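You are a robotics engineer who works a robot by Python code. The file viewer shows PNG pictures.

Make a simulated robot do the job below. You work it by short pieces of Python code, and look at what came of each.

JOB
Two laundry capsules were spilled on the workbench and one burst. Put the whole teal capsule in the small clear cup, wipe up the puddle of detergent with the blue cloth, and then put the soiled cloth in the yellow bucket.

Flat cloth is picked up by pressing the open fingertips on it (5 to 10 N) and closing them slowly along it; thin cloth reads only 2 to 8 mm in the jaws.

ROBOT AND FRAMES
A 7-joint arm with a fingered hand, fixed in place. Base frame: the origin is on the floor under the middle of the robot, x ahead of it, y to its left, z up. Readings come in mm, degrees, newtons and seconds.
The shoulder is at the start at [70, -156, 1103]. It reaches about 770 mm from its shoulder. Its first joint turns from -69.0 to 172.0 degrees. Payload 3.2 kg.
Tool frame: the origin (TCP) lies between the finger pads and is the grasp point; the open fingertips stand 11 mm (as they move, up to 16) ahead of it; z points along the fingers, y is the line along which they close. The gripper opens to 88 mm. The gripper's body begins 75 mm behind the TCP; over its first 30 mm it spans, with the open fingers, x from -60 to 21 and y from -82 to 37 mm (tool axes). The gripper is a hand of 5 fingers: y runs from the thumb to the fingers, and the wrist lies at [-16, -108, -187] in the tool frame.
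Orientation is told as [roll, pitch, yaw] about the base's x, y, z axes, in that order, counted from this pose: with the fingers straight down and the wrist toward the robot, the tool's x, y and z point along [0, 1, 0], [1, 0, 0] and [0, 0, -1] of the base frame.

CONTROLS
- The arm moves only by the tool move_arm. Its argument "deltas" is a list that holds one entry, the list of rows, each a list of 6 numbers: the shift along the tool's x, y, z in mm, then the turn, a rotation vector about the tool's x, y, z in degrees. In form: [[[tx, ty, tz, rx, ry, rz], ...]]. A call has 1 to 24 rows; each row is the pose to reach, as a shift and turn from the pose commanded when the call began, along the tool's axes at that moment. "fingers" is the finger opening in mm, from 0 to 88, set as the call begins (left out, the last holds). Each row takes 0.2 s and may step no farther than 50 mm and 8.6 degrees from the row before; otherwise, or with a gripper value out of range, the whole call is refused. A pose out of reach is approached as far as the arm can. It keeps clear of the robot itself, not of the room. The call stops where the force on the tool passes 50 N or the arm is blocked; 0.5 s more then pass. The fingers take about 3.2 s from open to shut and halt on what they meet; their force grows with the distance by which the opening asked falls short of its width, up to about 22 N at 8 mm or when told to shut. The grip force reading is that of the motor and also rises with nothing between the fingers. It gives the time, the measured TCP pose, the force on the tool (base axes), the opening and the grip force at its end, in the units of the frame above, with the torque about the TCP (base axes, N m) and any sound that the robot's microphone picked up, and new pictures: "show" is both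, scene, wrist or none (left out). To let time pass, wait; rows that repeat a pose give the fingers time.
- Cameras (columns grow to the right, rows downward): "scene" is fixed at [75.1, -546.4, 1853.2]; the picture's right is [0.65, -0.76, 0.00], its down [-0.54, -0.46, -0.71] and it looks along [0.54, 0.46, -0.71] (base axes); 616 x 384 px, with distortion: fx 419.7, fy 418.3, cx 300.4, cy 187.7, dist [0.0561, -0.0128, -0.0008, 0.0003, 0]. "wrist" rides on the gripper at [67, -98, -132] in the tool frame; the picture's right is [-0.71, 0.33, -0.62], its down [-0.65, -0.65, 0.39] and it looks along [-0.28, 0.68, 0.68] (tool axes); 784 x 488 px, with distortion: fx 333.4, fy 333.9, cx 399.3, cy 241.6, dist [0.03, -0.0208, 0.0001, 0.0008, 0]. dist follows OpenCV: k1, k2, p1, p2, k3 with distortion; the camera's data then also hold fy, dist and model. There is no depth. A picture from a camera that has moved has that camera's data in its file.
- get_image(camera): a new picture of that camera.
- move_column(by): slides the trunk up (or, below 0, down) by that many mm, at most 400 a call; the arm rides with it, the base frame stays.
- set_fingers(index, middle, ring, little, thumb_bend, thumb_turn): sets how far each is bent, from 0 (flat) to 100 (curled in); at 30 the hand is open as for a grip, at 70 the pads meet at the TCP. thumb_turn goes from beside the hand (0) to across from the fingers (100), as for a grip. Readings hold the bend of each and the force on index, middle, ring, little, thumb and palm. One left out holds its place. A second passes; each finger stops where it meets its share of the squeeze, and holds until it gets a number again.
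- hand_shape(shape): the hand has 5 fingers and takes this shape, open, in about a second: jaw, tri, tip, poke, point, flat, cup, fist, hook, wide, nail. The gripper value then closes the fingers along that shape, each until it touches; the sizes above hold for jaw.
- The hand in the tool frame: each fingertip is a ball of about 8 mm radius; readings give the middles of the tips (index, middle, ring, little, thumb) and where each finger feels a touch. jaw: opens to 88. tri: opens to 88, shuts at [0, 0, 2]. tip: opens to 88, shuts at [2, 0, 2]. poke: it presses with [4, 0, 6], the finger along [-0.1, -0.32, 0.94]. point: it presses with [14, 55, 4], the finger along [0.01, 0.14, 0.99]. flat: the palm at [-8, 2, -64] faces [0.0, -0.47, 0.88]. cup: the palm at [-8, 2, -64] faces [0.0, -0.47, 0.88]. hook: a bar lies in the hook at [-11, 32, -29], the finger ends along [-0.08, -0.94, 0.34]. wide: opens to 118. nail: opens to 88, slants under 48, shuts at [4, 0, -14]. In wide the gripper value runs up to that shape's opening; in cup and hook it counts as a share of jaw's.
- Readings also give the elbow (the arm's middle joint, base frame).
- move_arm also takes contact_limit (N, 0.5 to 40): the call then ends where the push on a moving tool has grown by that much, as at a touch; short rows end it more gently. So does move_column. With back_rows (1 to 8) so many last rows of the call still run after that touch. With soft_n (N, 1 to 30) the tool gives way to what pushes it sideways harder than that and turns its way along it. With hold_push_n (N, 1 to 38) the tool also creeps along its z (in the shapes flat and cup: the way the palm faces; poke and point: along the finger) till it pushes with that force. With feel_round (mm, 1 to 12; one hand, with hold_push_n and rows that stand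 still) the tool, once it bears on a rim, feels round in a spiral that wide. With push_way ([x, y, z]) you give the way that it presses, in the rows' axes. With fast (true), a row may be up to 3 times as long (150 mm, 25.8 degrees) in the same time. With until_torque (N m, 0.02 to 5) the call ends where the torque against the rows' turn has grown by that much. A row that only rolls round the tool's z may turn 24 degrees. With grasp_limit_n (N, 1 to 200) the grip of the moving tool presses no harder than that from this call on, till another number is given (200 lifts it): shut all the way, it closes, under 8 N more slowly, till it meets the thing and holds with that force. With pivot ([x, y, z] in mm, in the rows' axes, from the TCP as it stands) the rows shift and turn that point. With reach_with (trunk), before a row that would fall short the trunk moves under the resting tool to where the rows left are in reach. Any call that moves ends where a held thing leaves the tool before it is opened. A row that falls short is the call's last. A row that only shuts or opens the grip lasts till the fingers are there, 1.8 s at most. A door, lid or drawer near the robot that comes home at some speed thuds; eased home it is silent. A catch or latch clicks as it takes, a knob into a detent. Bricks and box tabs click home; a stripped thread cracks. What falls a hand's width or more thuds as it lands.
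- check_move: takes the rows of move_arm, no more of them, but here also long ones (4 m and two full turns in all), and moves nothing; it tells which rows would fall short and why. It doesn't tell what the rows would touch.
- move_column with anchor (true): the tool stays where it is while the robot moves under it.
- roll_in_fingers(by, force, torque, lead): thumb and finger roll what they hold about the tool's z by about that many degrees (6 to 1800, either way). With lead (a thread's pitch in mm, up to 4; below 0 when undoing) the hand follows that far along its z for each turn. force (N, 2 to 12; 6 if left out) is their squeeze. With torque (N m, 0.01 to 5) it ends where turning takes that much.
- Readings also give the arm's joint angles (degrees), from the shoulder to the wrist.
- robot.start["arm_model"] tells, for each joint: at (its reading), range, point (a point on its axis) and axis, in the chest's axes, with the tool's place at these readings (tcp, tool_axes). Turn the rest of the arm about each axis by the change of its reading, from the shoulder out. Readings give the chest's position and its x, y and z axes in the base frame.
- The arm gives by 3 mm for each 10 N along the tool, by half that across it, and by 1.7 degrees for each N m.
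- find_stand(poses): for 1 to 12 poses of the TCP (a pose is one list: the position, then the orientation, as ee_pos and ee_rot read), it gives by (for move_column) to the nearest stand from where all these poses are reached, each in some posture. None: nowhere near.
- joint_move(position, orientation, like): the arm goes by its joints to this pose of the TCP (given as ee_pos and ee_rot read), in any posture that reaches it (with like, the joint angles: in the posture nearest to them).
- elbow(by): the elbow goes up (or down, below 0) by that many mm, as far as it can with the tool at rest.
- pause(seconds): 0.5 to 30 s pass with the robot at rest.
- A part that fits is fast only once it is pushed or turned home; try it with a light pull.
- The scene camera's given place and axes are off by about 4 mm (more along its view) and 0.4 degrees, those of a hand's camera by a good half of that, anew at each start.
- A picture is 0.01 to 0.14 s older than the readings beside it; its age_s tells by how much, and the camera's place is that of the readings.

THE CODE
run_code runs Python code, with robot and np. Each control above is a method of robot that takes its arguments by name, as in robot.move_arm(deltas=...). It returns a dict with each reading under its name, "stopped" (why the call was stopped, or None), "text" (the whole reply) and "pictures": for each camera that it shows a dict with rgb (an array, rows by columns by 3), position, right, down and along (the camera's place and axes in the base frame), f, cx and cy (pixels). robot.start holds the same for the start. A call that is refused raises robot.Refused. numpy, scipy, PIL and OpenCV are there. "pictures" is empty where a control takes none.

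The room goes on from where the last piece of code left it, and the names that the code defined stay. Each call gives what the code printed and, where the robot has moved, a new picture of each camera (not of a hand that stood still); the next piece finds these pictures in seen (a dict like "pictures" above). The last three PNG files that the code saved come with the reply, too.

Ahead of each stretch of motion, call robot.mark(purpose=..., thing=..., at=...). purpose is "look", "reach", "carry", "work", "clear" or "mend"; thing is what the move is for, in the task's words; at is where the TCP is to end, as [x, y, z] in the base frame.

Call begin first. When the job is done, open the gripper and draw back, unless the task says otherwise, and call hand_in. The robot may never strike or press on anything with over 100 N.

Request:
begin()

```text
The code runs in /workdir/runs/start0.
time: 0.0
ee_pos: [369.4, 131.5, 1341.0]
ee_rot: [0.0, 0.1, -0.1]
wrist_force: [0.1, 0.3, 0.3]
ft_torque: [0.0, 0.0, 0.0]
opening: 87.7
gripper_force: 0.0
shape: jaw
bend: [30.0, 30.0, 30.0, 30.0, 30.0, 98.0]
finger forces: [0.0, 0.0, 0.0, 0.0, 0.0, 0.0]
fingertips: [[9.4, 49.6, -0.1], [-10.1, 52.3, 2.9], [-27.6, 50.8, -0.7], [-45.2, 47.0, -19.4], [-0.5, -52.7, 1.7]]
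joint angles: [153.5, -9.7, 95.5, 37.7, 106.1, 110.8, -128.3]
elbow: [174.9, -86.8, 1320.6]
trunk travel left (down, up): [-728.0, 112.0]
chest position: [-0.7, -0.6, 1101.5]
chest axes: [[1.0, -0.0002, -0.0003], [0.0002, 1.0, 0.0002], [0.0003, -0.0002, 1.0]]
at 0 s; pictures: scene, wrist
```

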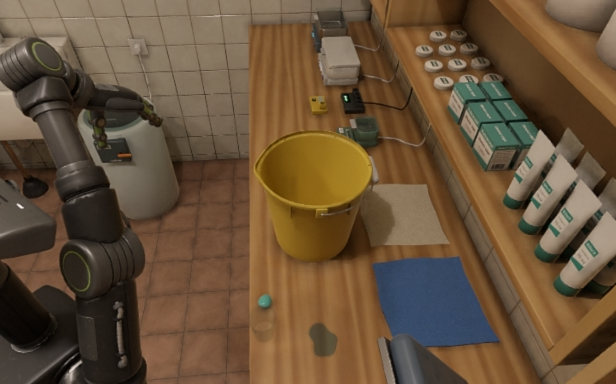

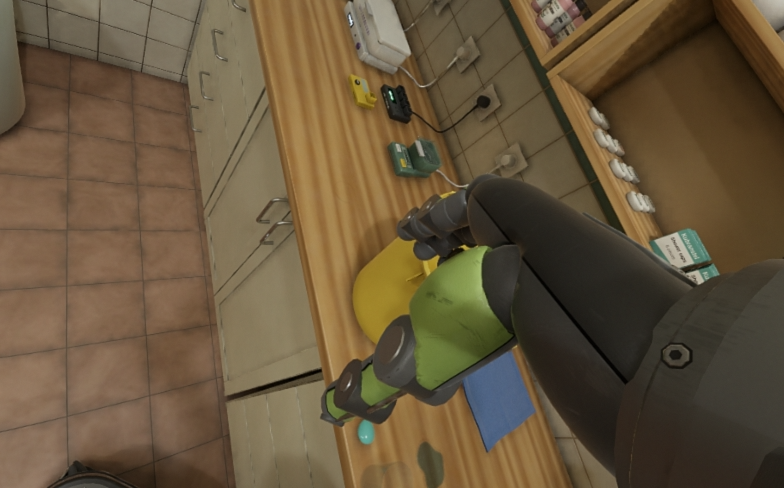

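```python
import cv2, json
from PIL import Image
S=robot.start
for k,v in S.items():
    if k not in('pictures','text'): print(k,v)
for c,p in S['pictures'].items():
    print(c,{k:v for k,v in p.items() if k!='rgb'})
def crop(p,box,s,name):
    im=Image.fromarray(p['rgb']).crop(box)
    im=im.resize((im.width*s,im.height*s),Image.BICUBIC); im.save(name)
crop(S['pictures']['scene'],(230,230,430,384),6,'a.png')
crop(S['pictures']['wrist'],(320,340,560,488),5,'b.png')
crop(S['pictures']['scene'],(0,0,616,384),2,'c.png')
```

```text
stopped None
time 0.0
ee_pos [369.4, 131.5, 1341.0]
ee_rot [0.0, 0.1, -0.1]
wrist_force [0.1, 0.3, 0.3]
ft_torque [0.0, 0.0, 0.0]
opening 87.7
gripper_force 0.0
shape jaw
bend [30.0, 30.0, 30.0, 30.0, 30.0, 98.0]
finger forces [0.0, 0.0, 0.0, 0.0, 0.0, 0.0]
fingertips [[9.4, 49.6, -0.1], [-10.1, 52.3, 2.9], [-27.6, 50.8, -0.7], [-45.2, 47.0, -19.4], [-0.5, -52.7, 1.7]]
joint angles [153.5, -9.7, 95.5, 37.7, 106.1, 110.8, -128.3]
elbow [174.9, -86.8, 1320.6]
trunk travel left (down, up) [-728.0, 112.0]
chest position [-0.7, -0.6, 1101.5]
chest axes [[1.0, -0.0002, -0.0003], [0.0002, 1.0, 0.0002], [0.0003, -0.0002, 1.0]]
arm_model {'at': [153.5, -9.74, 95.54, 37.66, 106.12, 110.83, -128.29], 'range': [[-66.0, 170.0], [-23.0, 147.0], [-147.0, 147.0], [2.0, 144.0], [-164.0, 164.0], [-115.0, 115.0], [-172.0, 172.0]], 'point': [[69.7, -89.9, 0.3], [69.7, -155.5, 0.3], [102.4, -142.9, 66.1], [174.4, -85.8, 216.5], [209.6, -33.8, 295.3], [260.9, 117.1, 425.3], [294.0, 117.0, 381.4]], 'axis': [[0.0, -1.0, 0.0002], [0.895, -0.0001, -0.446], [0.4395, 0.1693, 0.8821], [-0.8836, -0.095, 0.4585], [0.2493, 0.7334, 0.6325], [-0.6261, 0.6203, -0.4724], [0.6018, -0.0008, -0.7987]], 'slides': [False, False, False, False, False, False, False], 'tcp': [368.7, 133.1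, 238.5], 'tool_axes': [[0.0012, 1.0, -0.0001], [1.0, -0.0012, 0.0], [0.0, -0.0001, -1.0]]}
scene {'position': array([  75.1, -546.4, 1853.2]), 'right': array([ 0.6477, -0.7619,  0.    ]), 'down': array([-0.5391, -0.4583, -0.7066]), 'along': array([ 0.5384,  0.4577, -0.7076]), 'f': 419.7, 'cx': 300.4, 'cy': 187.7, 'fy': 418.3, 'dist': array([ 0.0561, -0.0128, -0.0008,  0.0003,  0.    ]), 'model': 'radial', 'age_s': 0.04}
wrist {'position': array([ 271.9,  199.2, 1473.7]), 'right': array([ 0.3319, -0.7089,  0.6224]), 'down': array([-0.6551, -0.648 , -0.3886]), 'along': array([ 0.6787, -0.2788, -0.6795]), 'f': 333.4, 'cx': 399.3, 'cy': 241.6, 'fy': 333.9, 'dist': array([ 0.03  , -0.0208,  0.0001,  0.0008,  0.    ]), 'model': 'radial', 'age_s': 0.031}
at 0 s; pictures: a.png, b.png, c.png
```

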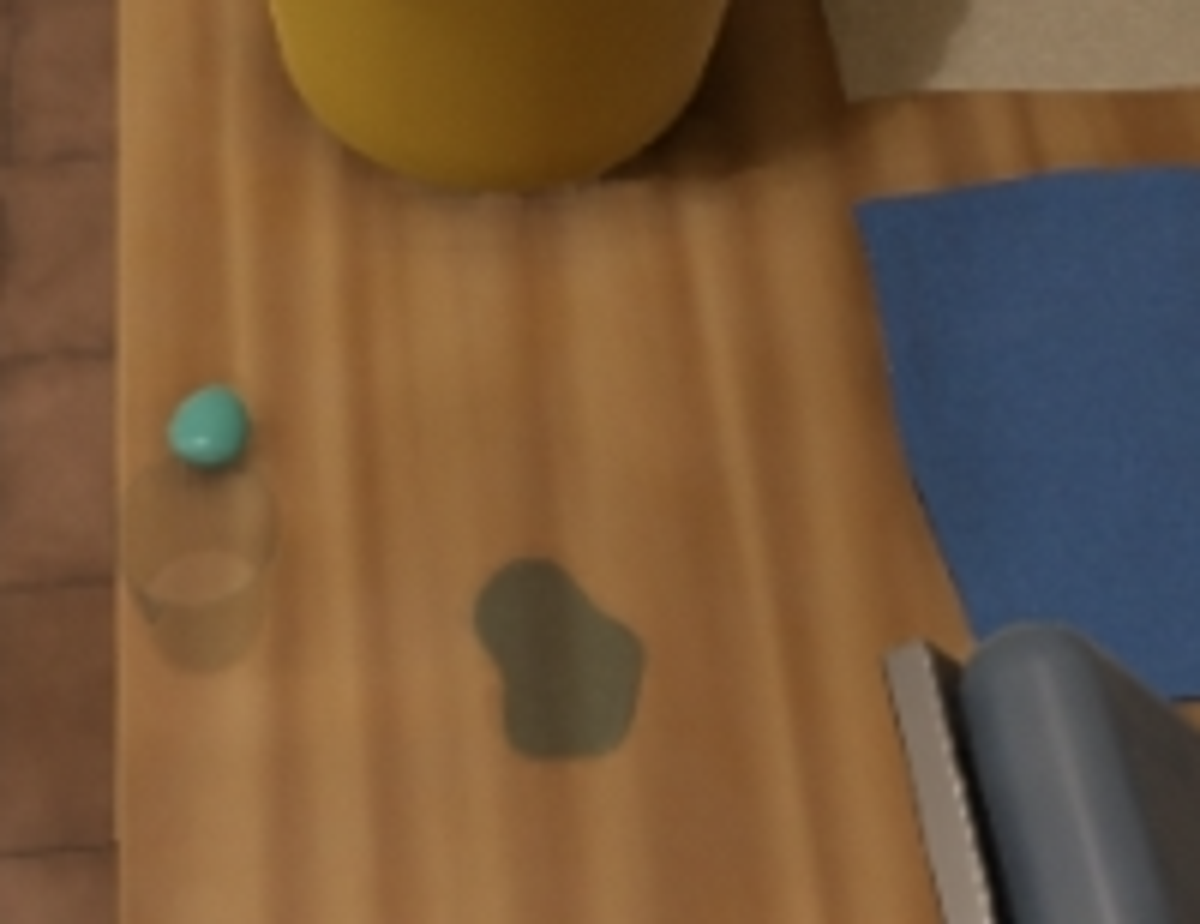

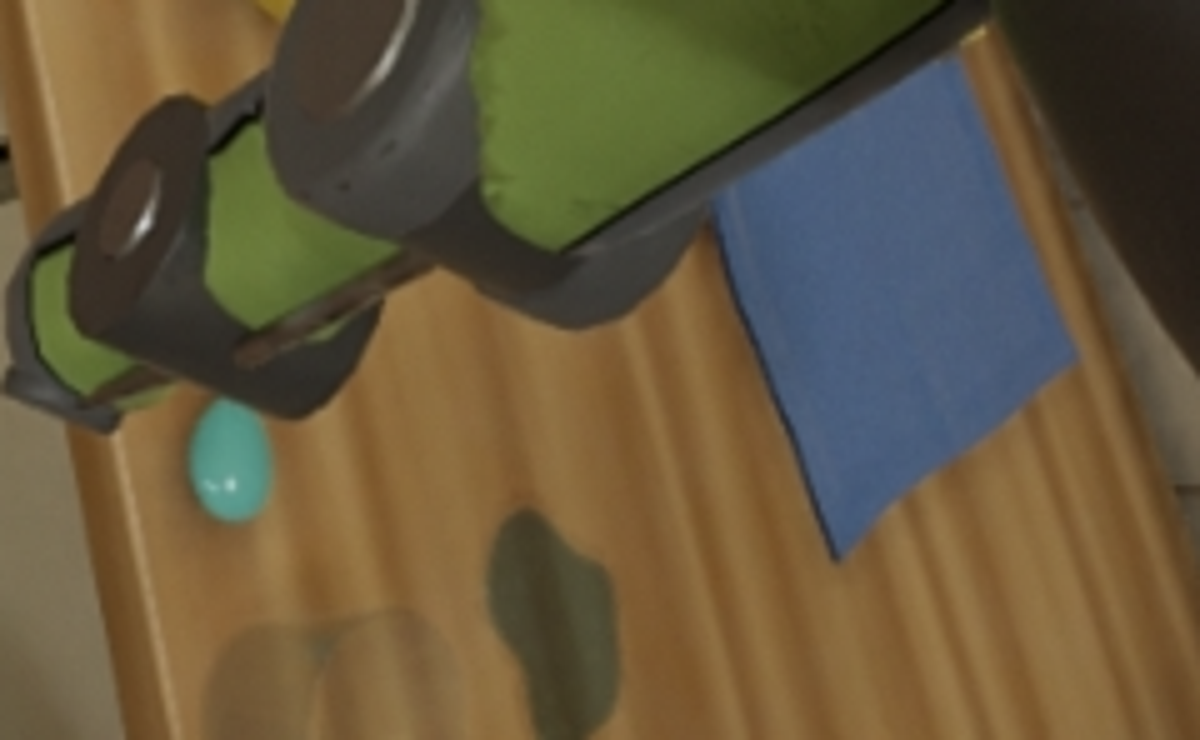

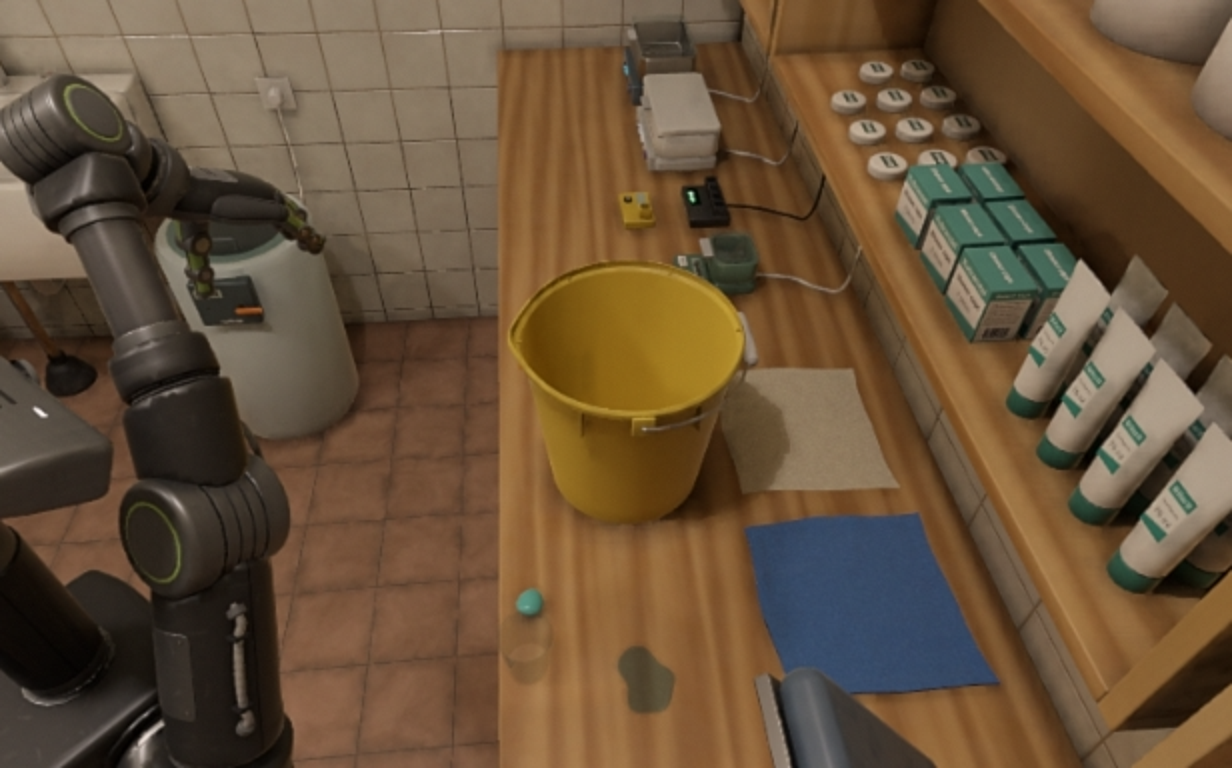

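```python
from scipy.spatial.transform import Rotation as Rot
np.set_printoptions(precision=1,suppress=True,linewidth=160)
def K(p): return np.array([[p['f'],0,p['cx']],[0,p.get('fy',p['f']),p['cy']],[0,0,1.]])
def ray(p,uv):
    n=cv2.undistortPoints(np.array([[uv]],float),K(p),np.array(p['dist'],float))[0,0]
    d=n[0]*np.array(p['right'])+n[1]*np.array(p['down'])+np.array(p['along'])
    return np.array(p['position'],float),d/np.linalg.norm(d)
def proj(p,P):
    P=np.atleast_2d(np.array(P,float))-p['position']
    Q=np.stack([P@p['right'],P@p['down'],P@p['along']],1)
    return cv2.projectPoints(Q,np.zeros(3),np.zeros(3),K(p),np.array(p['dist'],float))[0][:,0]
def onz(p,uv,z):
    o,d=ray(p,uv); return o+d*(z-o[2])/d[2]
def tri(*obs):
    A=np.zeros((3,3));b=np.zeros(3);R=[ray(p,uv) for p,uv in obs]
    for o,d in R:
        M=np.eye(3)-np.outer(d,d);A+=M;b+=M@o
    X=np.linalg.solve(A,b)
    return X,[round(float(np.linalg.norm(np.cross(X-o,d))),1) for o,d in R]
s0=S['pictures']['scene'];w0=S['pictures']['wrist']
def ca(x,y): return (230+(x+.5)/6-.5,230+(y+.5)/6-.5)
def cb(x,y): return (320+(x+.5)/5-.5,340+(y+.5)/5-.5)
def cc(x,y): return ((x+.5)/2-.5,(y+.5)/2-.5)
print('caps',tri((s0,ca(210,426)),(w0,cb(231,459))))
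print('cloth far right corner',tri((s0,cc(997,683)),(w0,cb(1079,357))))
print('cloth far left corner',tri((s0,cc(919,514)),(w0,cb(958,55))))
print('puddle top',tri((s0,ca(530,558)),(w0,cb(525,508))))
print('puddle shoulder',tri((s0,ca(640,640)),(w0,cb(607,570))))
print('yellow thing',tri((s0,cc(637,208)),(w0,(362,90))))
# average several pictures
def avg(cam,n=8):
    ps=[robot.get_image(camera=cam)['pictures'][cam] for _ in range(n)]
    p=dict(ps[-1]); p['f32']=np.mean([q['rgb'].astype(np.float32) for q in ps],0); p['rgb']=p['f32'].round().astype(np.uint8); return p
sA=avg('scene');wA=avg('wrist')
def cropc(p,box,s,name,gain=None):
    a=p.get('f32',p['rgb'].astype(np.float32))[box[1]:box[3],box[0]:box[2]]
    if gain:
        m=a.mean((0,1)); a=(a-m)*gain+128
    a=cv2.resize(a,None,fx=s,fy=s,interpolation=cv2.INTER_CUBIC)
    a=np.clip(a,0,255).astype(np.uint8)
    if name: Image.fromarray(a).save(name)
    return a
cropc(sA,(240,285,300,355),14,'a.png',3)
cropc(wA,(340,410,460,488),10,'b.png',2.5)
cropc(wA,(0,0,784,488),2,'c.png')
```

```text
caps (array([ 429.1, -131. ,  919.6]), [1.9, 1.9])
cloth far right corner (array([ 707.7, -605.8,  909.7]), [1.4, 1.4])
cloth far left corner (array([ 801.4, -444.1,  956.4]), [22.0, 22.0])
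puddle top (array([ 473.5, -265.2,  912.5]), [3.1, 3.1])
puddle shoulder (array([ 475.6, -317.6,  907.4]), [1.9, 1.9])
yellow thing (array([1162.4,  288.5,  934.1]), [4.4, 4.4])
at 0 s; pictures: a.png, b.png, c.png
```

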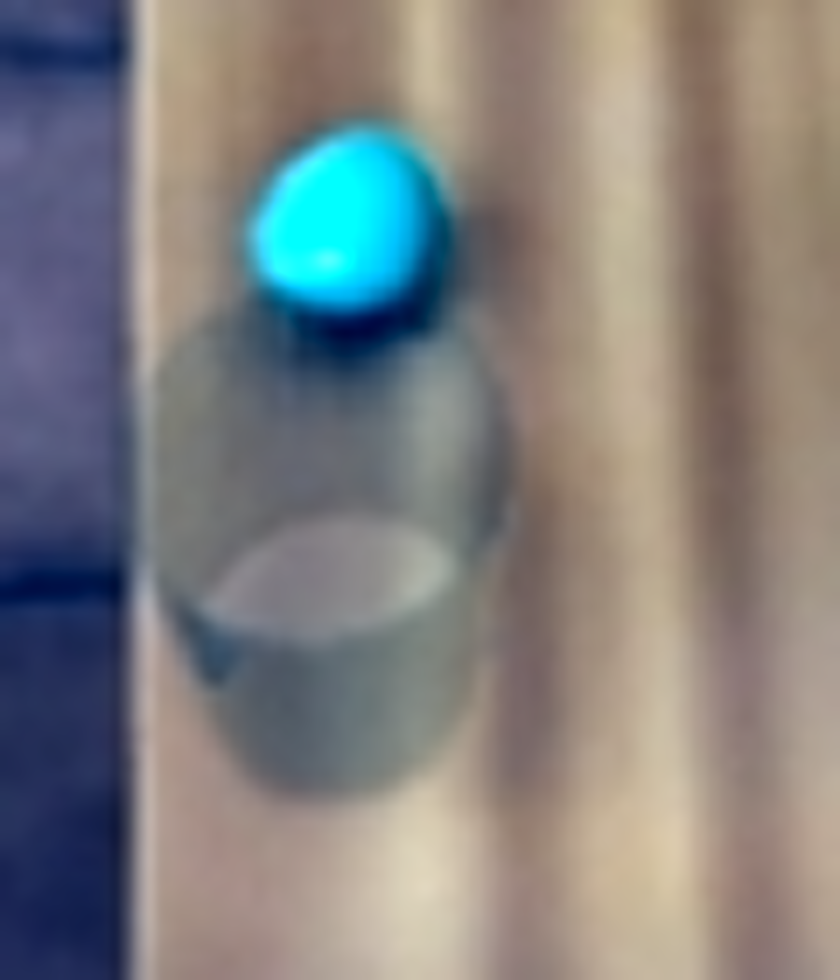

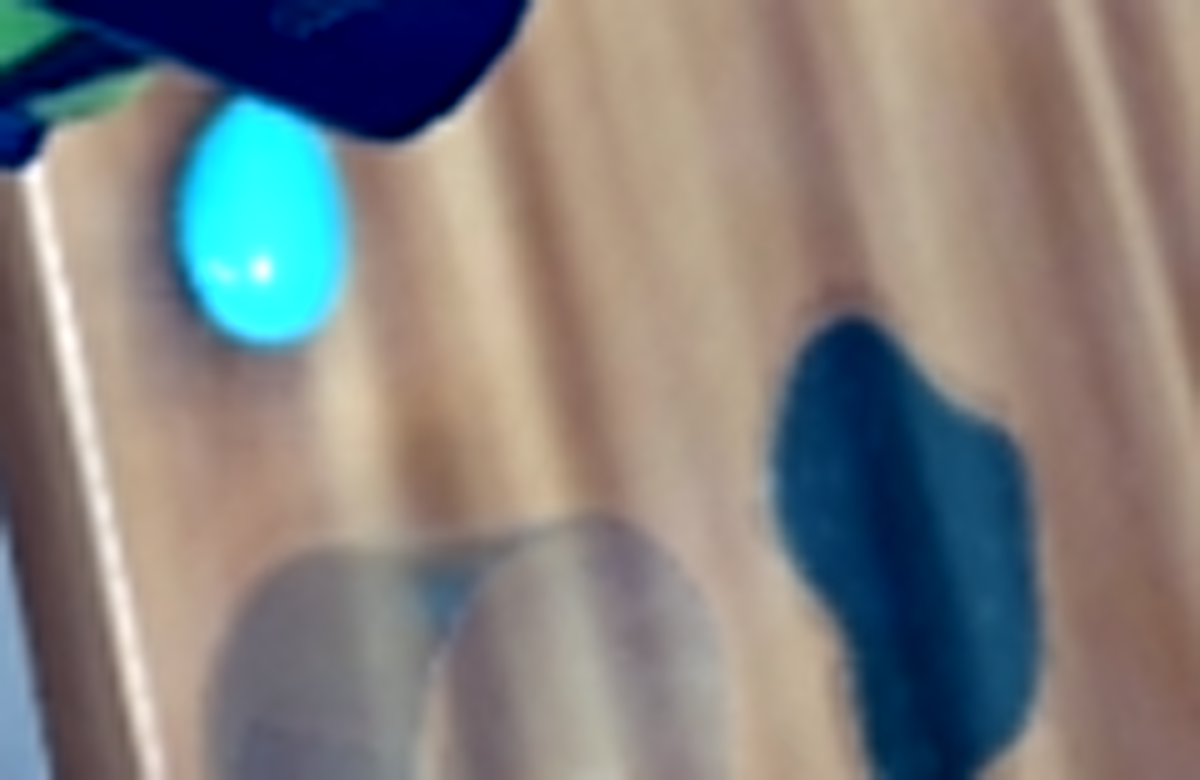

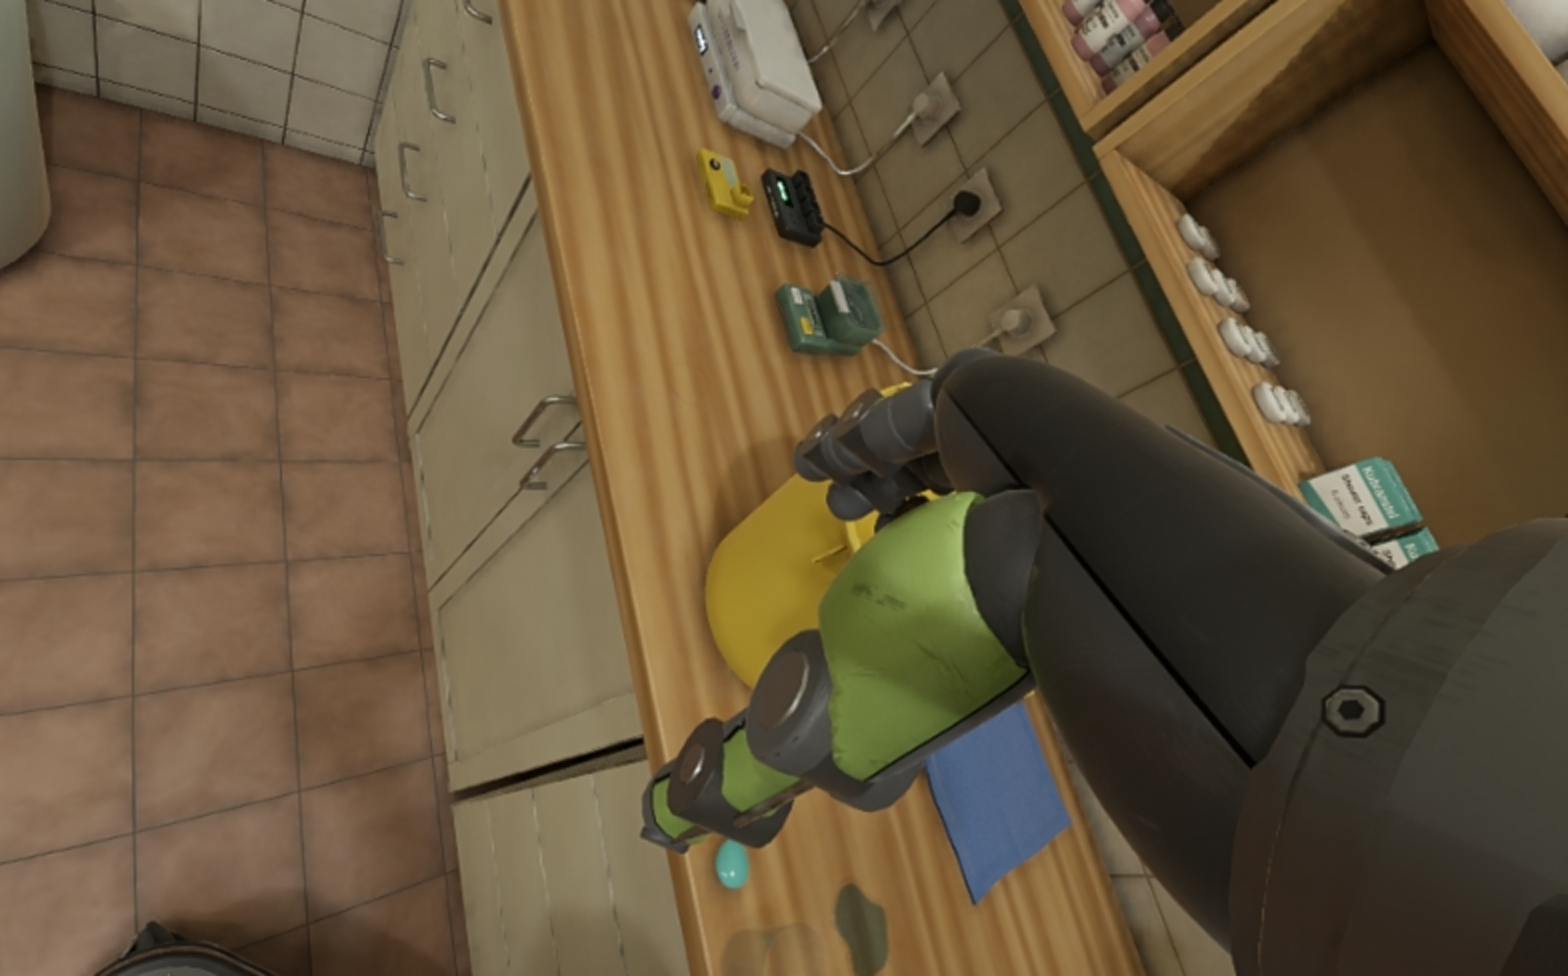

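```python
def ortho(p,z,xr,yr,s,name=None,grid=50):
    # image: up = +x, left = +y
    xs=np.arange(xr[1],xr[0],-1/s);ys=np.arange(yr[1],yr[0],-1/s)
    X,Y=np.meshgrid(xs,ys,indexing='ij')
    P=np.stack([X.ravel(),Y.ravel(),np.full(X.size,z)],1)-p['position']
    Q=np.stack([P@p['right'],P@p['down'],P@p['along']],1)
    x=Q[:,0]/Q[:,2];y=Q[:,1]/Q[:,2];r2=x*x+y*y;k1,k2,p1,p2,k3=p['dist']
    f=1+k1*r2+k2*r2*r2
    u=(x*f+2*p1*x*y+p2*(r2+2*x*x))*p['f']+p['cx'];v=(y*f+p1*(r2+2*y*y)+2*p2*x*y)*p['fy']+p['cy']
    bad=(Q[:,2]<=0)|(r2>2.6);u[bad]=-10
    a=cv2.remap(p['rgb'],u.reshape(X.shape).astype(np.float32),v.reshape(X.shape).astype(np.float32),cv2.INTER_CUBIC)
    if grid:
        b=a.copy()
        for gx in range(int(np.ceil(xr[0]/grid))*grid,int(xr[1])+1,grid):
            r=int(round((xr[1]-gx)*s));cv2.line(b,(0,r),(a.shape[1],r),(255,255,255),1);cv2.putText(a,str(gx),(2,r-2),0,.4,(255,255,255),1)
        for gy in range(int(np.ceil(yr[0]/grid))*grid,int(yr[1])+1,grid):
            c=int(round((yr[1]-gy)*s));cv2.line(b,(c,0),(c,a.shape[0]),(255,255,255),1);cv2.putText(a,str(gy),(c+2,12),0,.4,(255,255,255),1)
        a=cv2.addWeighted(a,.8,b,.2,0)
    if name: Image.fromarray(a).save(name)
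    return a
ZB=907
ortho(sA,ZB,(150,1100),(-750,250),1.1,'a.png');ortho(wA,ZB,(150,1100),(-750,250),1.1,'b.png')
def fitcirc(P):
    P=np.array(P)[:,:2];A=np.c_[2*P,np.ones(len(P))];s=np.linalg.lstsq(A,(P**2).sum(1),rcond=None)[0]
    r=np.sqrt(s[2]+s[0]**2+s[1]**2);return s[:2],round(r,1),round(float(np.std(np.linalg.norm(P-s[:2],axis=1))),1)
print('bucket base',fitcirc([onz(sA,cc(*q),ZB) for q in [(556,485),(575,508),(600,520),(630,523),(660,517),(685,498)]]))
for z in (1100,1130,1150,1170,1190):
    print(z,fitcirc([onz(sA,cc(*q),z) for q in [(630,261),(570,270),(530,300),(525,372),(570,405),(630,418),(690,408),(735,372),(745,335),(730,298),(690,272)]]))
def c1(x,y): return (240+(x+.5)/14-.5,285+(y+.5)/14-.5)
def c2(x,y): return (340+(x+.5)/10-.5,410+(y+.5)/10-.5)
print('cup base',fitcirc([onz(sA,c1(*q),ZB) for q in [(230,755),(280,792),(335,802),(400,785),(455,735)]]),fitcirc([onz(wA,c2(*q),ZB) for q in [(205,760),(210,670),(240,600),(300,550)]]))
for z in (950,960,970,980,990):
    print(z,fitcirc([onz(sA,c1(*q),z) for q in [(140,470),(165,370),(230,305),(470,320),(518,450),(490,555),(400,620),(300,640),(200,612)]]),fitcirc([onz(wA,c2(*q),z) for q in [(425,760),(440,660),(500,570),(590,515),(660,550),(715,640),(728,740)]]))
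print('shelf corner',tri((sA,cc(771,54)),(wA,cc(1100,150))))
print('box corner',tri((sA,cc(908,170)),(wA,cc(1362,470))))
```

```text
bucket base (array([679.4, -75.3]), np.float64(103.8), 0.4)
1100 (array([737.4, -33.6]), np.float64(155.4), 1.8)
1130 (array([711., -54.]), np.float64(149.2), 1.7)
1150 (array([693.4, -67.6]), np.float64(145.0), 1.6)
1170 (array([675.8, -81.2]), np.float64(140.9), 1.6)
1190 (array([658.3, -94.9]), np.float64(136.8), 1.5)
cup base (array([ 370.8, -182. ]), np.float64(22.9), 0.0) (array([ 377.3, -182.3]), np.float64(22.3), 0.0)
950 (array([ 382.9, -171.1]), np.float64(32.3), 0.7) (array([ 383.3, -204.6]), np.float64(31.2), 0.5)
960 (array([ 379.5, -175.3]), np.float64(31.9), 0.7) (array([ 381.1, -196.9]), np.float64(30.7), 0.5)
970 (array([ 376.1, -179.4]), np.float64(31.6), 0.7) (array([ 379. , -189.1]), np.float64(30.1), 0.5)
980 (array([ 372.6, -183.6]), np.float64(31.2), 0.7) (array([ 376.9, -181.4]), np.float64(29.5), 0.5)
990 (array([ 369.2, -187.7]), np.float64(30.8), 0.7) (array([ 374.8, -173.7]), np.float64(28.9), 0.5)
shelf corner (array([1088.7,    8.4, 1334.2]), [9.5, 9.5])
box corner (array([ 840.8, -298.7, 1391. ]), [7.6, 7.6])
at 0 s; pictures: a.png, b.png
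```

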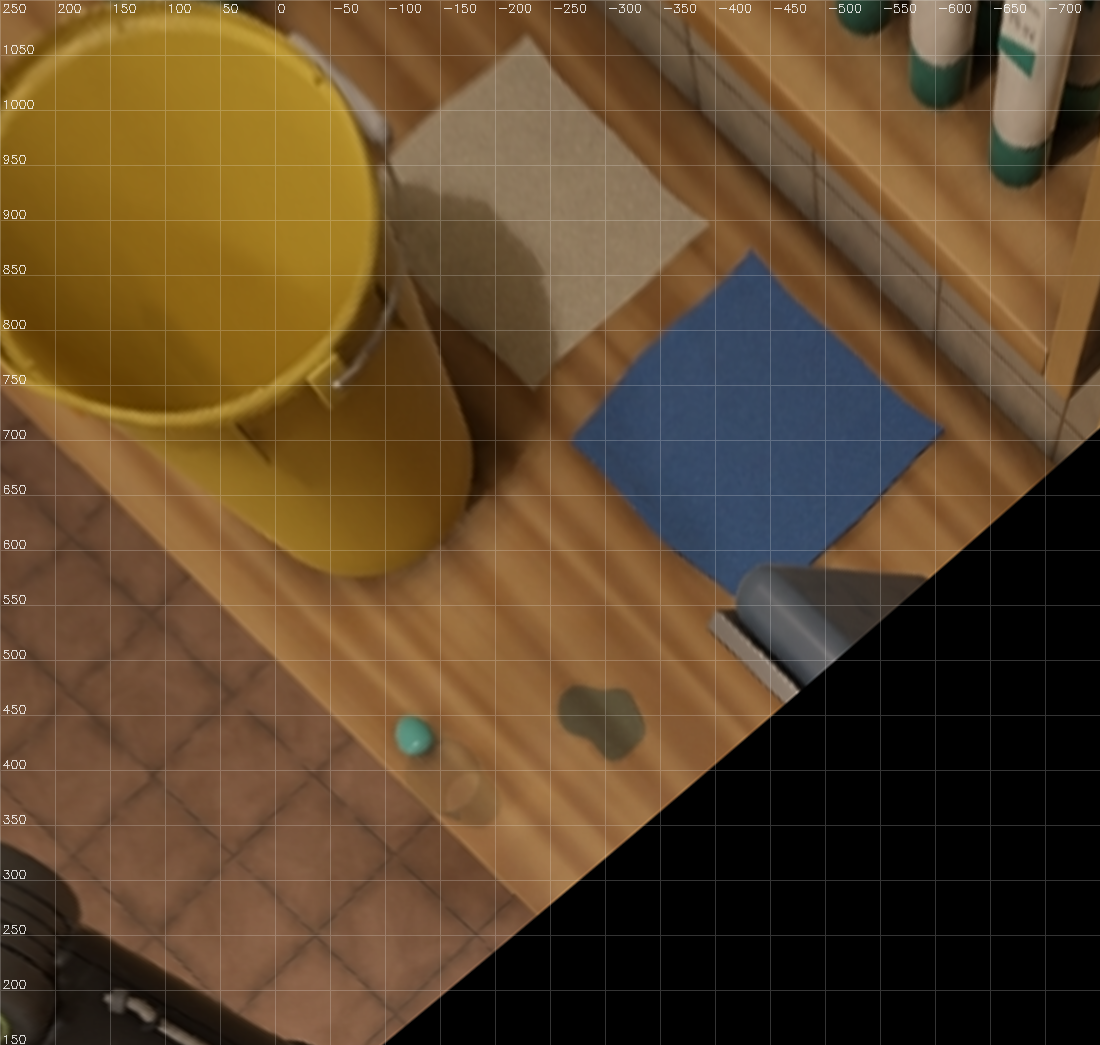

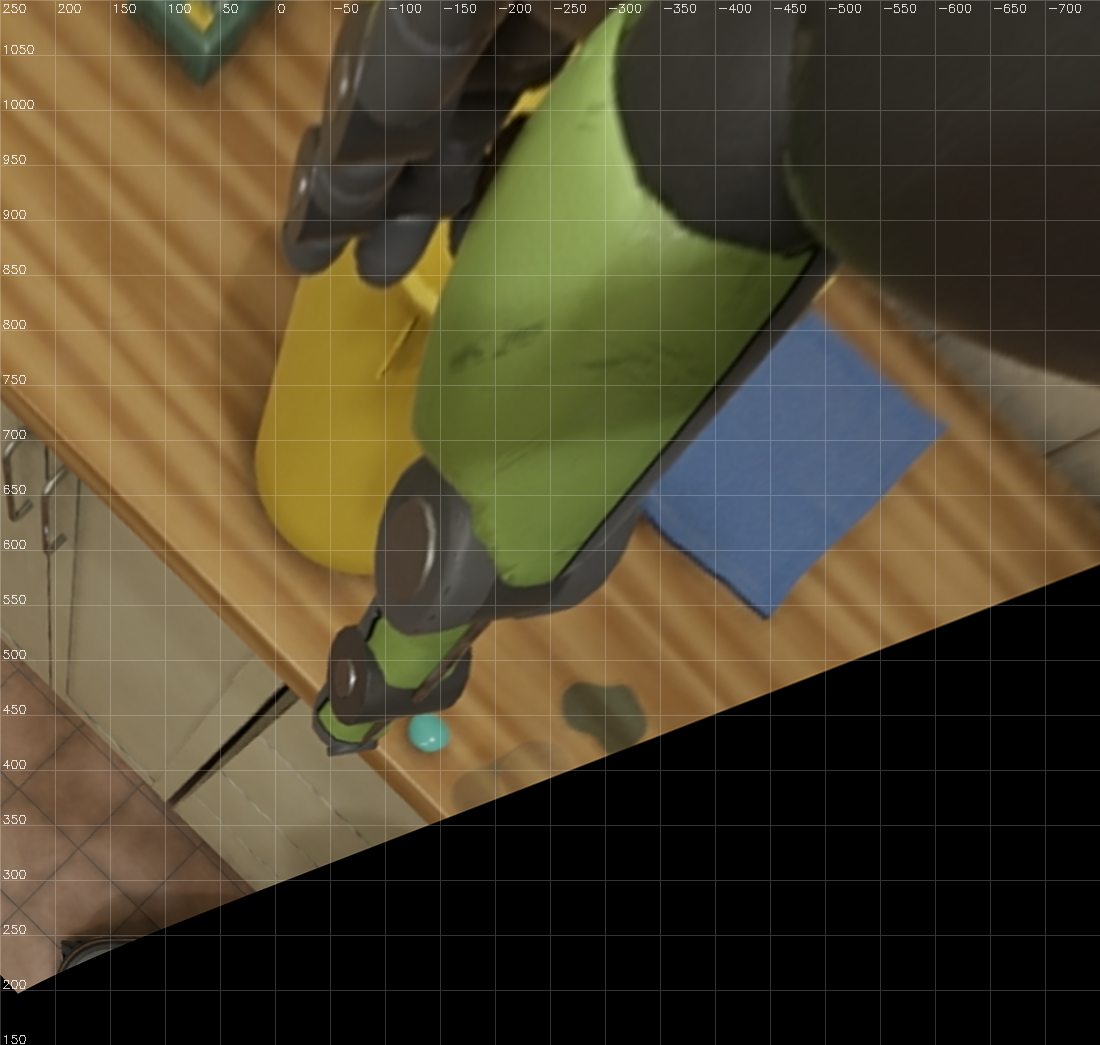

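```python
from scipy.optimize import least_squares
def teal_contour(p,c,r,s=8):
    x0,y0=int(c[0]-r),int(c[1]-r)
    a=cropc(p,(x0,y0,x0+2*r,y0+2*r),s,None).astype(np.float32)
    t=(a[...,1]-a[...,0])/(a[...,1]+a[...,0]+1)
    m=(t>0.04).astype(np.uint8)
    cs,_=cv2.findContours(m,cv2.RETR_EXTERNAL,cv2.CHAIN_APPROX_NONE)
    k=max(cs,key=cv2.contourArea)[:,0,:].astype(float)
    return (k+.5)/s-.5+[x0,y0]
def ell_res(c,ax,yaw,p,pts):
    Rz=Rot.from_euler('z',yaw,degrees=True).as_matrix();M=np.diag(1/np.array(ax))@Rz.T
    out=[]
    for q in pts:
        o,d=ray(p,q);o=M@(o-c);d=M@d;d/=np.linalg.norm(d);out.append((np.linalg.norm(np.cross(o,d))-1)*14)
    return out
ks=teal_contour(sA,ca(210,426),14)[::6];kw=teal_contour(wA,cb(231,459),20)[::8]
kw=kw[~((kw[:,1]<423)&(kw[:,0]>365))]
for y0 in (0,60,120):
    f=lambda x: np.r_[ell_res(x[:3],x[3:6],x[6],sA,ks),ell_res(x[:3]+[x[7],0,0],x[3:6],x[6],wA,kw)]
    r=least_squares(f,[429,-131,920,17,14,13,y0,0]);print(r.x,np.std(r.fun))
for z in (907,1000,1100,1200,1300,1400):
    P=[onz(sA,cc(*q),z) for q in [(757,678),(805,668),(930,766),(772,766)]]
    print(z,[q[:2] for q in P],proj(wA,P[1]))
print(robot.find_stand(poses=[[429,-131,922,0,0,-10],[374,-182,1000,0,0,-10],[705,-435,918,0,0,-35],[445,-298,925,0,0,-35],[678,-78,1200,0,0,0],[678,-78,1370,0,0,0]]))
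for P in [[429,-131,922,0,0,-10],[374,-182,1000,0,0,-10],[705,-435,918,0,0,-35],[660,-400,918,0,0,-35],[445,-298,925,0,0,-35],[678,-78,1200,0,0,0],[678,-78,1370,0,0,0]]:
    print(P,robot.find_stand(poses=[P])['text'])
cropc(sA,(360,320,500,384),8,'a.png')
```

```text
[ 426.5 -131.5  919.4   17.7   15.1   10.1   42.5    4.2] 0.7086386104919281
[ 426.5 -131.5  919.4   17.7   15.1   10.1   42.5    4.2] 0.7086386105921759
[ 426.5 -131.5  919.4   15.1   17.7   10.1  132.5    4.2] 0.708638611123291
907 [array([ 532.5, -395.3]), array([ 579.4, -431.2]), array([ 570.8, -588. ]), array([ 459.9, -460.6])] [[485.2 428.6]]
1000 [array([ 487.5, -410.2]), array([ 529.9, -442.6]), array([ 522.1, -583.9]), array([ 422., -469.])] [[522.  456.8]]
1100 [array([ 439.2, -426.2]), array([ 476.6, -454.7]), array([ 469.7, -579.5]), array([ 381.4, -478.1])] [[574.8 497. ]]
1200 [array([ 390.8, -442.1]), array([ 423.3, -466.9]), array([ 417.3, -575.1]), array([ 340.7, -487.2])] [[647.7 551.2]]
1300 [array([ 342.5, -458.1]), array([ 370. , -479.1]), array([ 364.9, -570.7]), array([ 300.1, -496.2])] [[740.2 613.9]]
1400 [array([ 294.2, -474. ]), array([ 316.7, -491.2]), array([ 312.5, -566.3]), array([ 259.4, -505.3])] [[702.6 536.3]]
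{'stopped': None, 'text': 'by: None', 'by': None, 'pictures': {}}
[429, -131, 922, 0, 0, -10] by: 0.0
[374, -182, 1000, 0, 0, -10] by: -100.0
[705, -435, 918, 0, 0, -35] by: None
[660, -400, 918, 0, 0, -35] by: None
[445, -298, 925, 0, 0, -35] by: 0.0
[678, -78, 1200, 0, 0, 0] by: None
[678, -78, 1370, 0, 0, 0] by: None
at 0 s; pictures: scene, wrist, a.png
```

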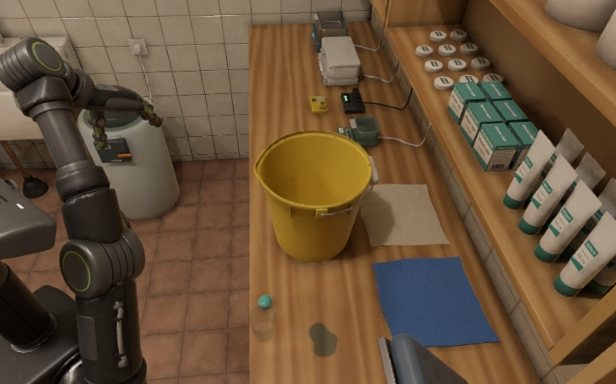

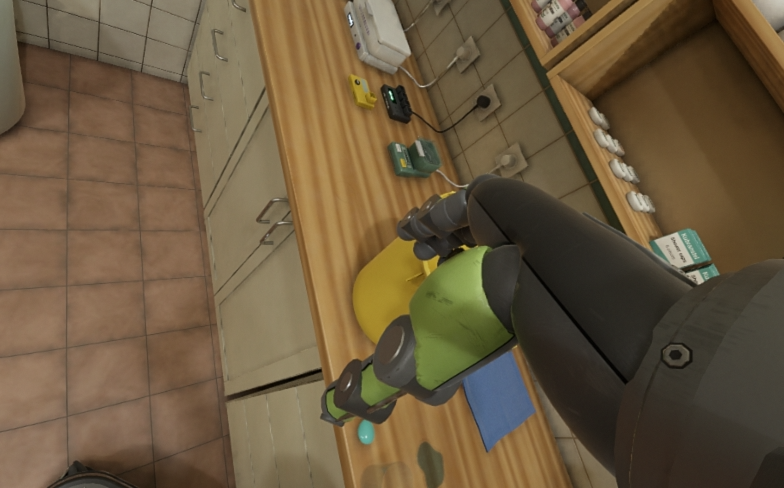

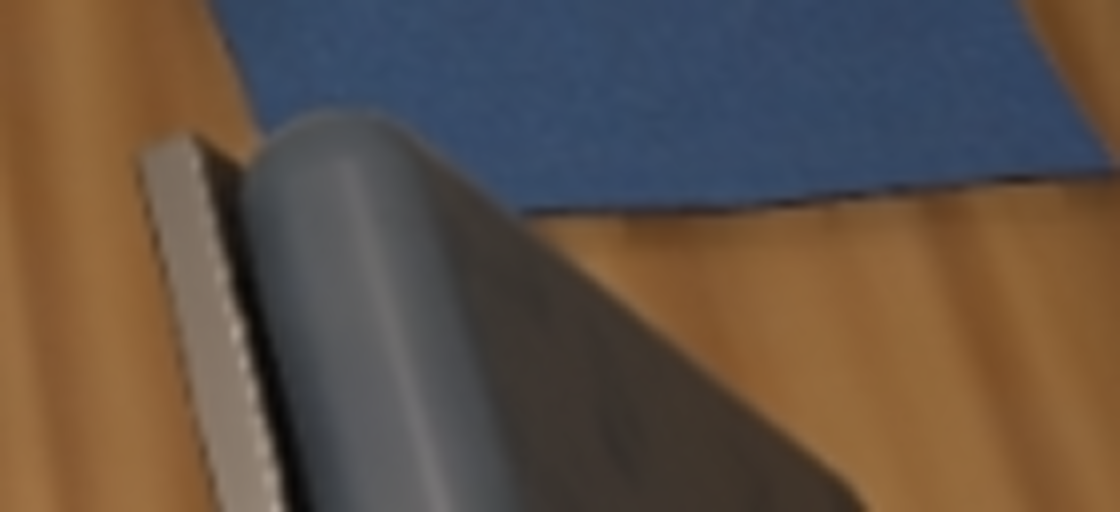

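```python
AM=S['arm_model'];q0=np.array(AM['at']);PT=np.array(AM['point']);AX=np.array(AM['axis']);AX/=np.linalg.norm(AX,axis=1)[:,None];RG=np.array(AM['range'])
T0=np.array(AM['tcp']);R0m=np.array(AM['tool_axes']).T
RB=np.array([[0,1,0],[1,0,0],[0,0,-1.]]).T
def rpy2R(r): return Rot.from_euler('xyz',r,degrees=True).as_matrix()@RB
def R2rpy(R): return Rot.from_matrix(R@RB.T).as_euler('xyz',degrees=True)
def rod(a,t):
    Kx=np.array([[0,-a[2],a[1]],[a[2],0,-a[0]],[-a[1],a[0],0]]);return np.eye(3)+np.sin(t)*Kx+(1-np.cos(t))*Kx@Kx
def fk(q,cz=1101.5):
    R=np.eye(3);t=np.array([0,0,cz],float);pts=[]
    for i in range(7):
        pts.append(R@PT[i]+t)
        Ri=rod(AX[i],np.radians(q[i]-q0[i]));t=t+R@(PT[i]-Ri@PT[i]);R=R@Ri
    return R@T0+t,R@R0m,np.array(pts)
def ik(P,rpy,cz,qs,w=0.02):
    Rt=rpy2R(rpy)
    def f(q):
        p,R,_=fk(q,cz);return np.r_[p-P,np.degrees(Rot.from_matrix(R@Rt.T).as_rotvec())*4,w*(q-qs)]
    r=least_squares(f,np.clip(qs,RG[:,0]+1.1,RG[:,1]-1.1),bounds=(RG[:,0]+1,RG[:,1]-1),max_nfev=100)
    return r.x,np.linalg.norm(r.fun[:6])
p,R,pts=fk(np.zeros(7));print(p,R,pts,sep='\n')
print('J6,J7 in tool',R0m.T@(PT[5]-T0),R0m.T@(PT[6]-T0),R0m.T@AX[6]*10)
rng=np.random.default_rng(0)
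for P in [[429,-131,922,0,0,-10],[374,-182,1000,0,0,-10],[600,-400,918,0,0,-25],[445,-298,925,0,0,-25]]:
  for cz in (1101.5,1200):
    print(P,cz)
    q,e=ik(P[:3],P[3:],cz,q0);print('  from now',q,round(e,1),fk(q,cz)[2][3])
```

```text
[  43.8 -139.5  336.8]
[[ 0.   0.8 -0.6]
 [ 1.  -0.  -0. ]
 [-0.  -0.6 -0.8]]
[[  69.7  -89.9 1101.8]
 [  69.7 -155.5 1101.8]
 [  69.8 -155.5 1027.3]
 [  41.7 -155.7  853.3]
 [  69.8 -155.6  756.5]
 [  70.  -155.7  550.9]
 [  70.1 -155.7  495.9]]
J6,J7 in tool [ -16.1 -107.8 -186.8] [ -16.2  -74.7 -142.9] [0. 6. 8.]
[429, -131, 922, 0, 0, -10] 1101.5
  from now [123.7  71.9  57.7 138.7  59.8  74.2 -98.8] 0.0 [ 161.  -384.4 1144.6]
[429, -131, 922, 0, 0, -10] 1200
  from now [111.3  66.4  47.8 134.9  39.5  65.2 -86.1] 0.0 [ 187.1 -374.9 1225.9]
[374, -182, 1000, 0, 0, -10] 1101.5
  from now [ 141.    90.5   62.8  143.    78.1   88.5 -118.7] 14.2 [  94.  -404.3 1111.4]
[374, -182, 1000, 0, 0, -10] 1200
  from now [ 130.7   91.6   47.9  143.    59.    75.3 -114.7] 28.4 [  92.6 -404.5 1195.2]
[600, -400, 918, 0, 0, -25] 1101.5
  from now [ 112.    64.8   59.6   73.4   79.1   52.1 -140.5] 0.0 [ 193.5 -370.1 1136.5]
[600, -400, 918, 0, 0, -25] 1200
  from now [  99.9   61.2   56.2   69.4   76.1   38.6 -133.5] 0.0 [ 210.4 -362.1 1209.1]
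[445, -298, 925, 0, 0, -25] 1101.5
  from now [ 118.7   97.    64.5  128.7   57.6   74.9 -119.5] 0.0 [  71.  -405.3 1088.8]
[445, -298, 925, 0, 0, -25] 1200
  from now [ 109.5   93.9   53.3  125.5   42.7   60.6 -108.1] 0.0 [  80.3 -405.  1186.3]
at 0 s; pictures: none, as the robot has not moved
```

```python
from scipy.spatial.transform import Slerp
from scipy.interpolate import PchipInterpolator
CUR={'p':np.array(S['ee_pos']),'R':rpy2R(S['ee_rot'])}
def rows_from(poses,cur=None):
    cur=cur or CUR
    return [[float(round(v,2)) for v in np.r_[cur['R'].T@(np.array(p)-cur['p']),np.degrees(Rot.from_matrix(cur['R'].T@R).as_rotvec())]] for p,R in poses]
def path(wps,step=35,astep=6,ease=True,n=None):
    P=[CUR['p']]+[np.array(w[:3],float) for w in wps];Rs=[CUR['R']]+[rpy2R(w[3:]) for w in wps]
    d=[max(np.linalg.norm(P[i+1]-P[i])/step,np.degrees(Rot.from_matrix(Rs[i].T@Rs[i+1]).magnitude())/astep,1e-3) for i in range(len(P)-1)]
    s=np.r_[0,np.cumsum(d)];n=n or max(1,int(np.ceil(s[-1]*(1.2 if ease else 1))))
    t=np.arange(1,n+1)/n
    if ease: t=0.6*t+0.4*(3*t*t-2*t**3)
    t=np.clip(t*s[-1],0,s[-1]);f=PchipInterpolator(s,np.array(P));sl=Slerp(s,Rot.from_matrix(Rs))
    return [(f(x),sl(x).as_matrix()) for x in t]
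def rep(r,keys=('stopped','time','ee_pos','ee_rot','wrist_force','ft_torque','opening','gripper_force','finger forces','fingertips','joint angles','elbow','chest position')):
    for k in keys: print(k,r.get(k))
    for k in r:
        if k not in S: print('*',k,r[k])
def go(poses,**kw):
    global last
    last=r=robot.move_arm(deltas=[rows_from(poses)],**kw)
    if r['stopped'] or 'hold_push_n' in kw or np.linalg.norm(np.array(r['ee_pos'])-poses[-1][0])>3:
        CUR['p']=np.array(r['ee_pos']);CUR['R']=rpy2R(r['ee_rot'])
    else: CUR['p'],CUR['R']=np.array(poses[-1][0]),poses[-1][1]
    return r
def chk(wps):
    print(robot.check_move(deltas=[rows_from([(w[:3],rpy2R(w[3:])) for w in wps])])['text'])
chk([[427,-131,1010,0,0,-8],[427,-131,921,0,0,-8],[427,-131,1010,0,0,-8],[374,-182,1010,0,0,-8],[374,-182,997,0,0,-8]])
chk([[427,-131,1010,0,0,-8],[427,-131,921,0,0,-8],[427,-131,1010,0,0,-8],[374,-182,1010,0,5,-25],[374,-182,997,0,5,-25],[480,-290,1050,0,0,-30],[610,-405,1000,0,0,-30],[610,-405,918,0,0,-30],[625,-410,918,0,0,-30],[640,-415,918,0,0,-30],[655,-420,918,0,0,-30]])
```

```text
would fall short: row 4, 5 (row 4: joint 4 at its end (1 is at the shoulder); short by 14.0 mm and 0.0 degrees; the last pose is in reach with the trunk moved by -50.0 mm; with reach_with the robot looks for a place from which the rows are in reach)
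fingertips at the last pose, as now bent (base frame): [[425.0, -179.0, 998.0], [425.0, -198.0, 994.0], [421.0, -215.0, 998.0], [415.0, -233.0, 1017.0], [322.0, -173.0, 995.0]]
every row is in reach
fingertips at the last pose, as now bent (base frame): [[703.0, -436.0, 919.0], [696.0, -453.0, 915.0], [686.0, -468.0, 919.0], [673.0, -482.0, 938.0], [610.0, -392.0, 916.0]]
at 0 s; pictures: scene, wrist
```

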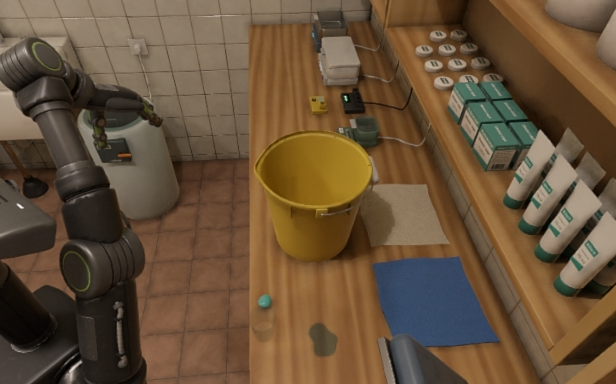

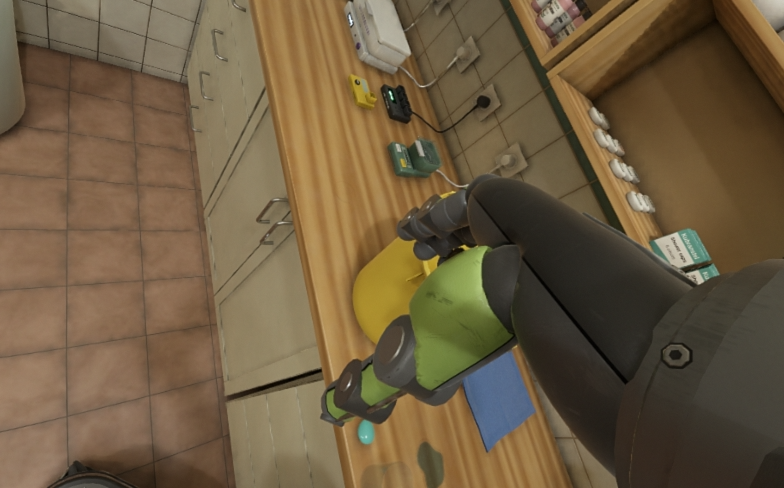

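```python
def sim(poses,q,cz=1101.5,every=2):
    for i,(p,R) in enumerate(poses):
        q,e=ik(p,R2rpy(R),cz,q)
        if i%every==0 or i==len(poses)-1:
            pts=fk(q,cz)[2];print(p,R2rpy(R),q,round(e,1),'elbow',pts[3],'wrist',pts[5])
    return q
q=sim(path([[420,-105,1090,0,0,-8],[427,-131,1010,0,0,-8],[427,-131,921,0,0,-8],[427,-131,1010,0,0,-8],[374,-182,1005,0,0,-40]]),q0)
chk([[427,-131,1010,0,0,-8],[427,-131,921,0,0,-8],[427,-131,1010,0,0,-8],[400,-156,1015,0,0,-24],[374,-182,1010,0,0,-40],[374,-182,997,0,0,-40]])
```

```text
[ 372.9  113.9 1331. ] [-0.   0.1 -0.5] [ 152.    -2.2   95.5   48.8  106.6  109.7 -124.5] 0.0 elbow [ 183.5 -117.8 1321.3] wrist [ 265.3   98.8 1517.9]
[ 380.8   74.8 1305.5] [-0.   0.1 -1.5] [ 149.1   10.7   95.    67.2  106.8  107.2 -119. ] 0.0 elbow [ 195.5 -174.2 1317.2] wrist [ 272.9   61.5 1492.4]
[ 389.4   32.9 1272.5] [-0.   0.1 -2.6] [ 146.4   22.8   93.9   82.8  106.   104.6 -115.4] 0.0 elbow [ 201.  -225.8 1302.8] wrist [ 281.2   21.7 1459.5]
[ 398.2   -8.9 1232.3] [-0.   0.1 -3.9] [ 143.6   34.3   92.    96.7  104.1  101.7 -113.1] 0.0 elbow [ 200.2 -272.5 1280.3] wrist [ 289.7  -17.6 1419.2]
[ 406.7  -48.1 1185.3] [-0.   0.  -5.3] [ 140.5   45.4   89.2  109.1  100.7   98.2 -111.7] 0.0 elbow [ 193.6 -312.7 1251.8] wrist [ 297.9  -54.1 1372.2]
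[ 414.5  -82.6 1132.8] [-0.   0.  -6.8] [ 137.1   55.7   85.4  119.7   95.2   94.2 -110.8] 0.0 elbow [ 182.4 -345.  1219.9] wrist [ 305.6  -85.9 1319.7]
[ 421.7 -111.6 1075.9] [ 0.  0. -8.] [ 132.9   65.    80.3  128.4   87.4   89.5 -110.3] 0.0 elbow [ 168.4 -368.9 1187.1] wrist [ 312.7 -112.6 1262.7]
[ 427. -131. 1010.] [ 0.  0. -8.] [ 126.9   72.6   73.7  135.1   76.4   83.  -109.6] 0.0 elbow [ 154.4 -384.6 1155.7] wrist [ 318.  -132.  1196.8]
[ 427.  -131.   930.1] [ 0.  0. -8.] [ 118.2   74.5   65.1  139.2   60.6   75.5 -103.1] 0.0 elbow [ 155.7 -388.1 1134.5] wrist [ 318.  -132.  1116.9]
[ 427. -131.  965.] [ 0.  0. -8.] [ 122.1   74.2   69.   138.1   67.8   78.8 -106.1] 0.0 elbow [ 153.9 -387.4 1142.8] wrist [ 318.  -132.  1151.7]
[ 426.4 -131.6 1010. ] [  0.    0.  -10.9] [ 126.9   71.5   73.8  135.1   76.    84.8 -106.1] 0.0 elbow [ 158.  -382.6 1158.4] wrist [ 317.5 -127.  1196.8]
[ 417.  -140.7 1009.7] [  0.    0.  -20.7] [127.7  70.1  73.6 136.5  75.6  91.1 -95.7] 0.0 elbow [ 161.4 -380.1 1162.8] wrist [ 310.4 -117.6 1196.5]
[ 400.6 -156.4 1008.5] [  0.    0.  -29.5] [128.8  71.7  73.4 139.1  76.   97.2 -87.9] 0.0 elbow [ 155.5 -383.  1160.5] wrist [ 298.8 -117.4 1195.3]
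[ 382.5 -173.8 1006.3] [  0.    0.  -36.9] [129.7  74.7  73.2 142.1  76.5 102.5 -82.1] 0.0 elbow [ 145.3 -388.1 1154.1] wrist [ 286.6 -122.1 1193.1]
[ 374. -182. 1005.] [  0.   0. -40.] [131.6  75.9  71.6 143.   77.2 104.5 -79.9] 1.5 elbow [ 140.4 -390.  1152.6] wrist [ 282.9 -124.8 1192.6]
every row is in reach
fingertips at the last pose, as now bent (base frame): [[419.0, -206.0, 998.0], [408.0, -222.0, 994.0], [396.0, -235.0, 998.0], [381.0, -246.0, 1017.0], [334.0, -147.0, 995.0]]
at 0 s; pictures: scene, wrist
```

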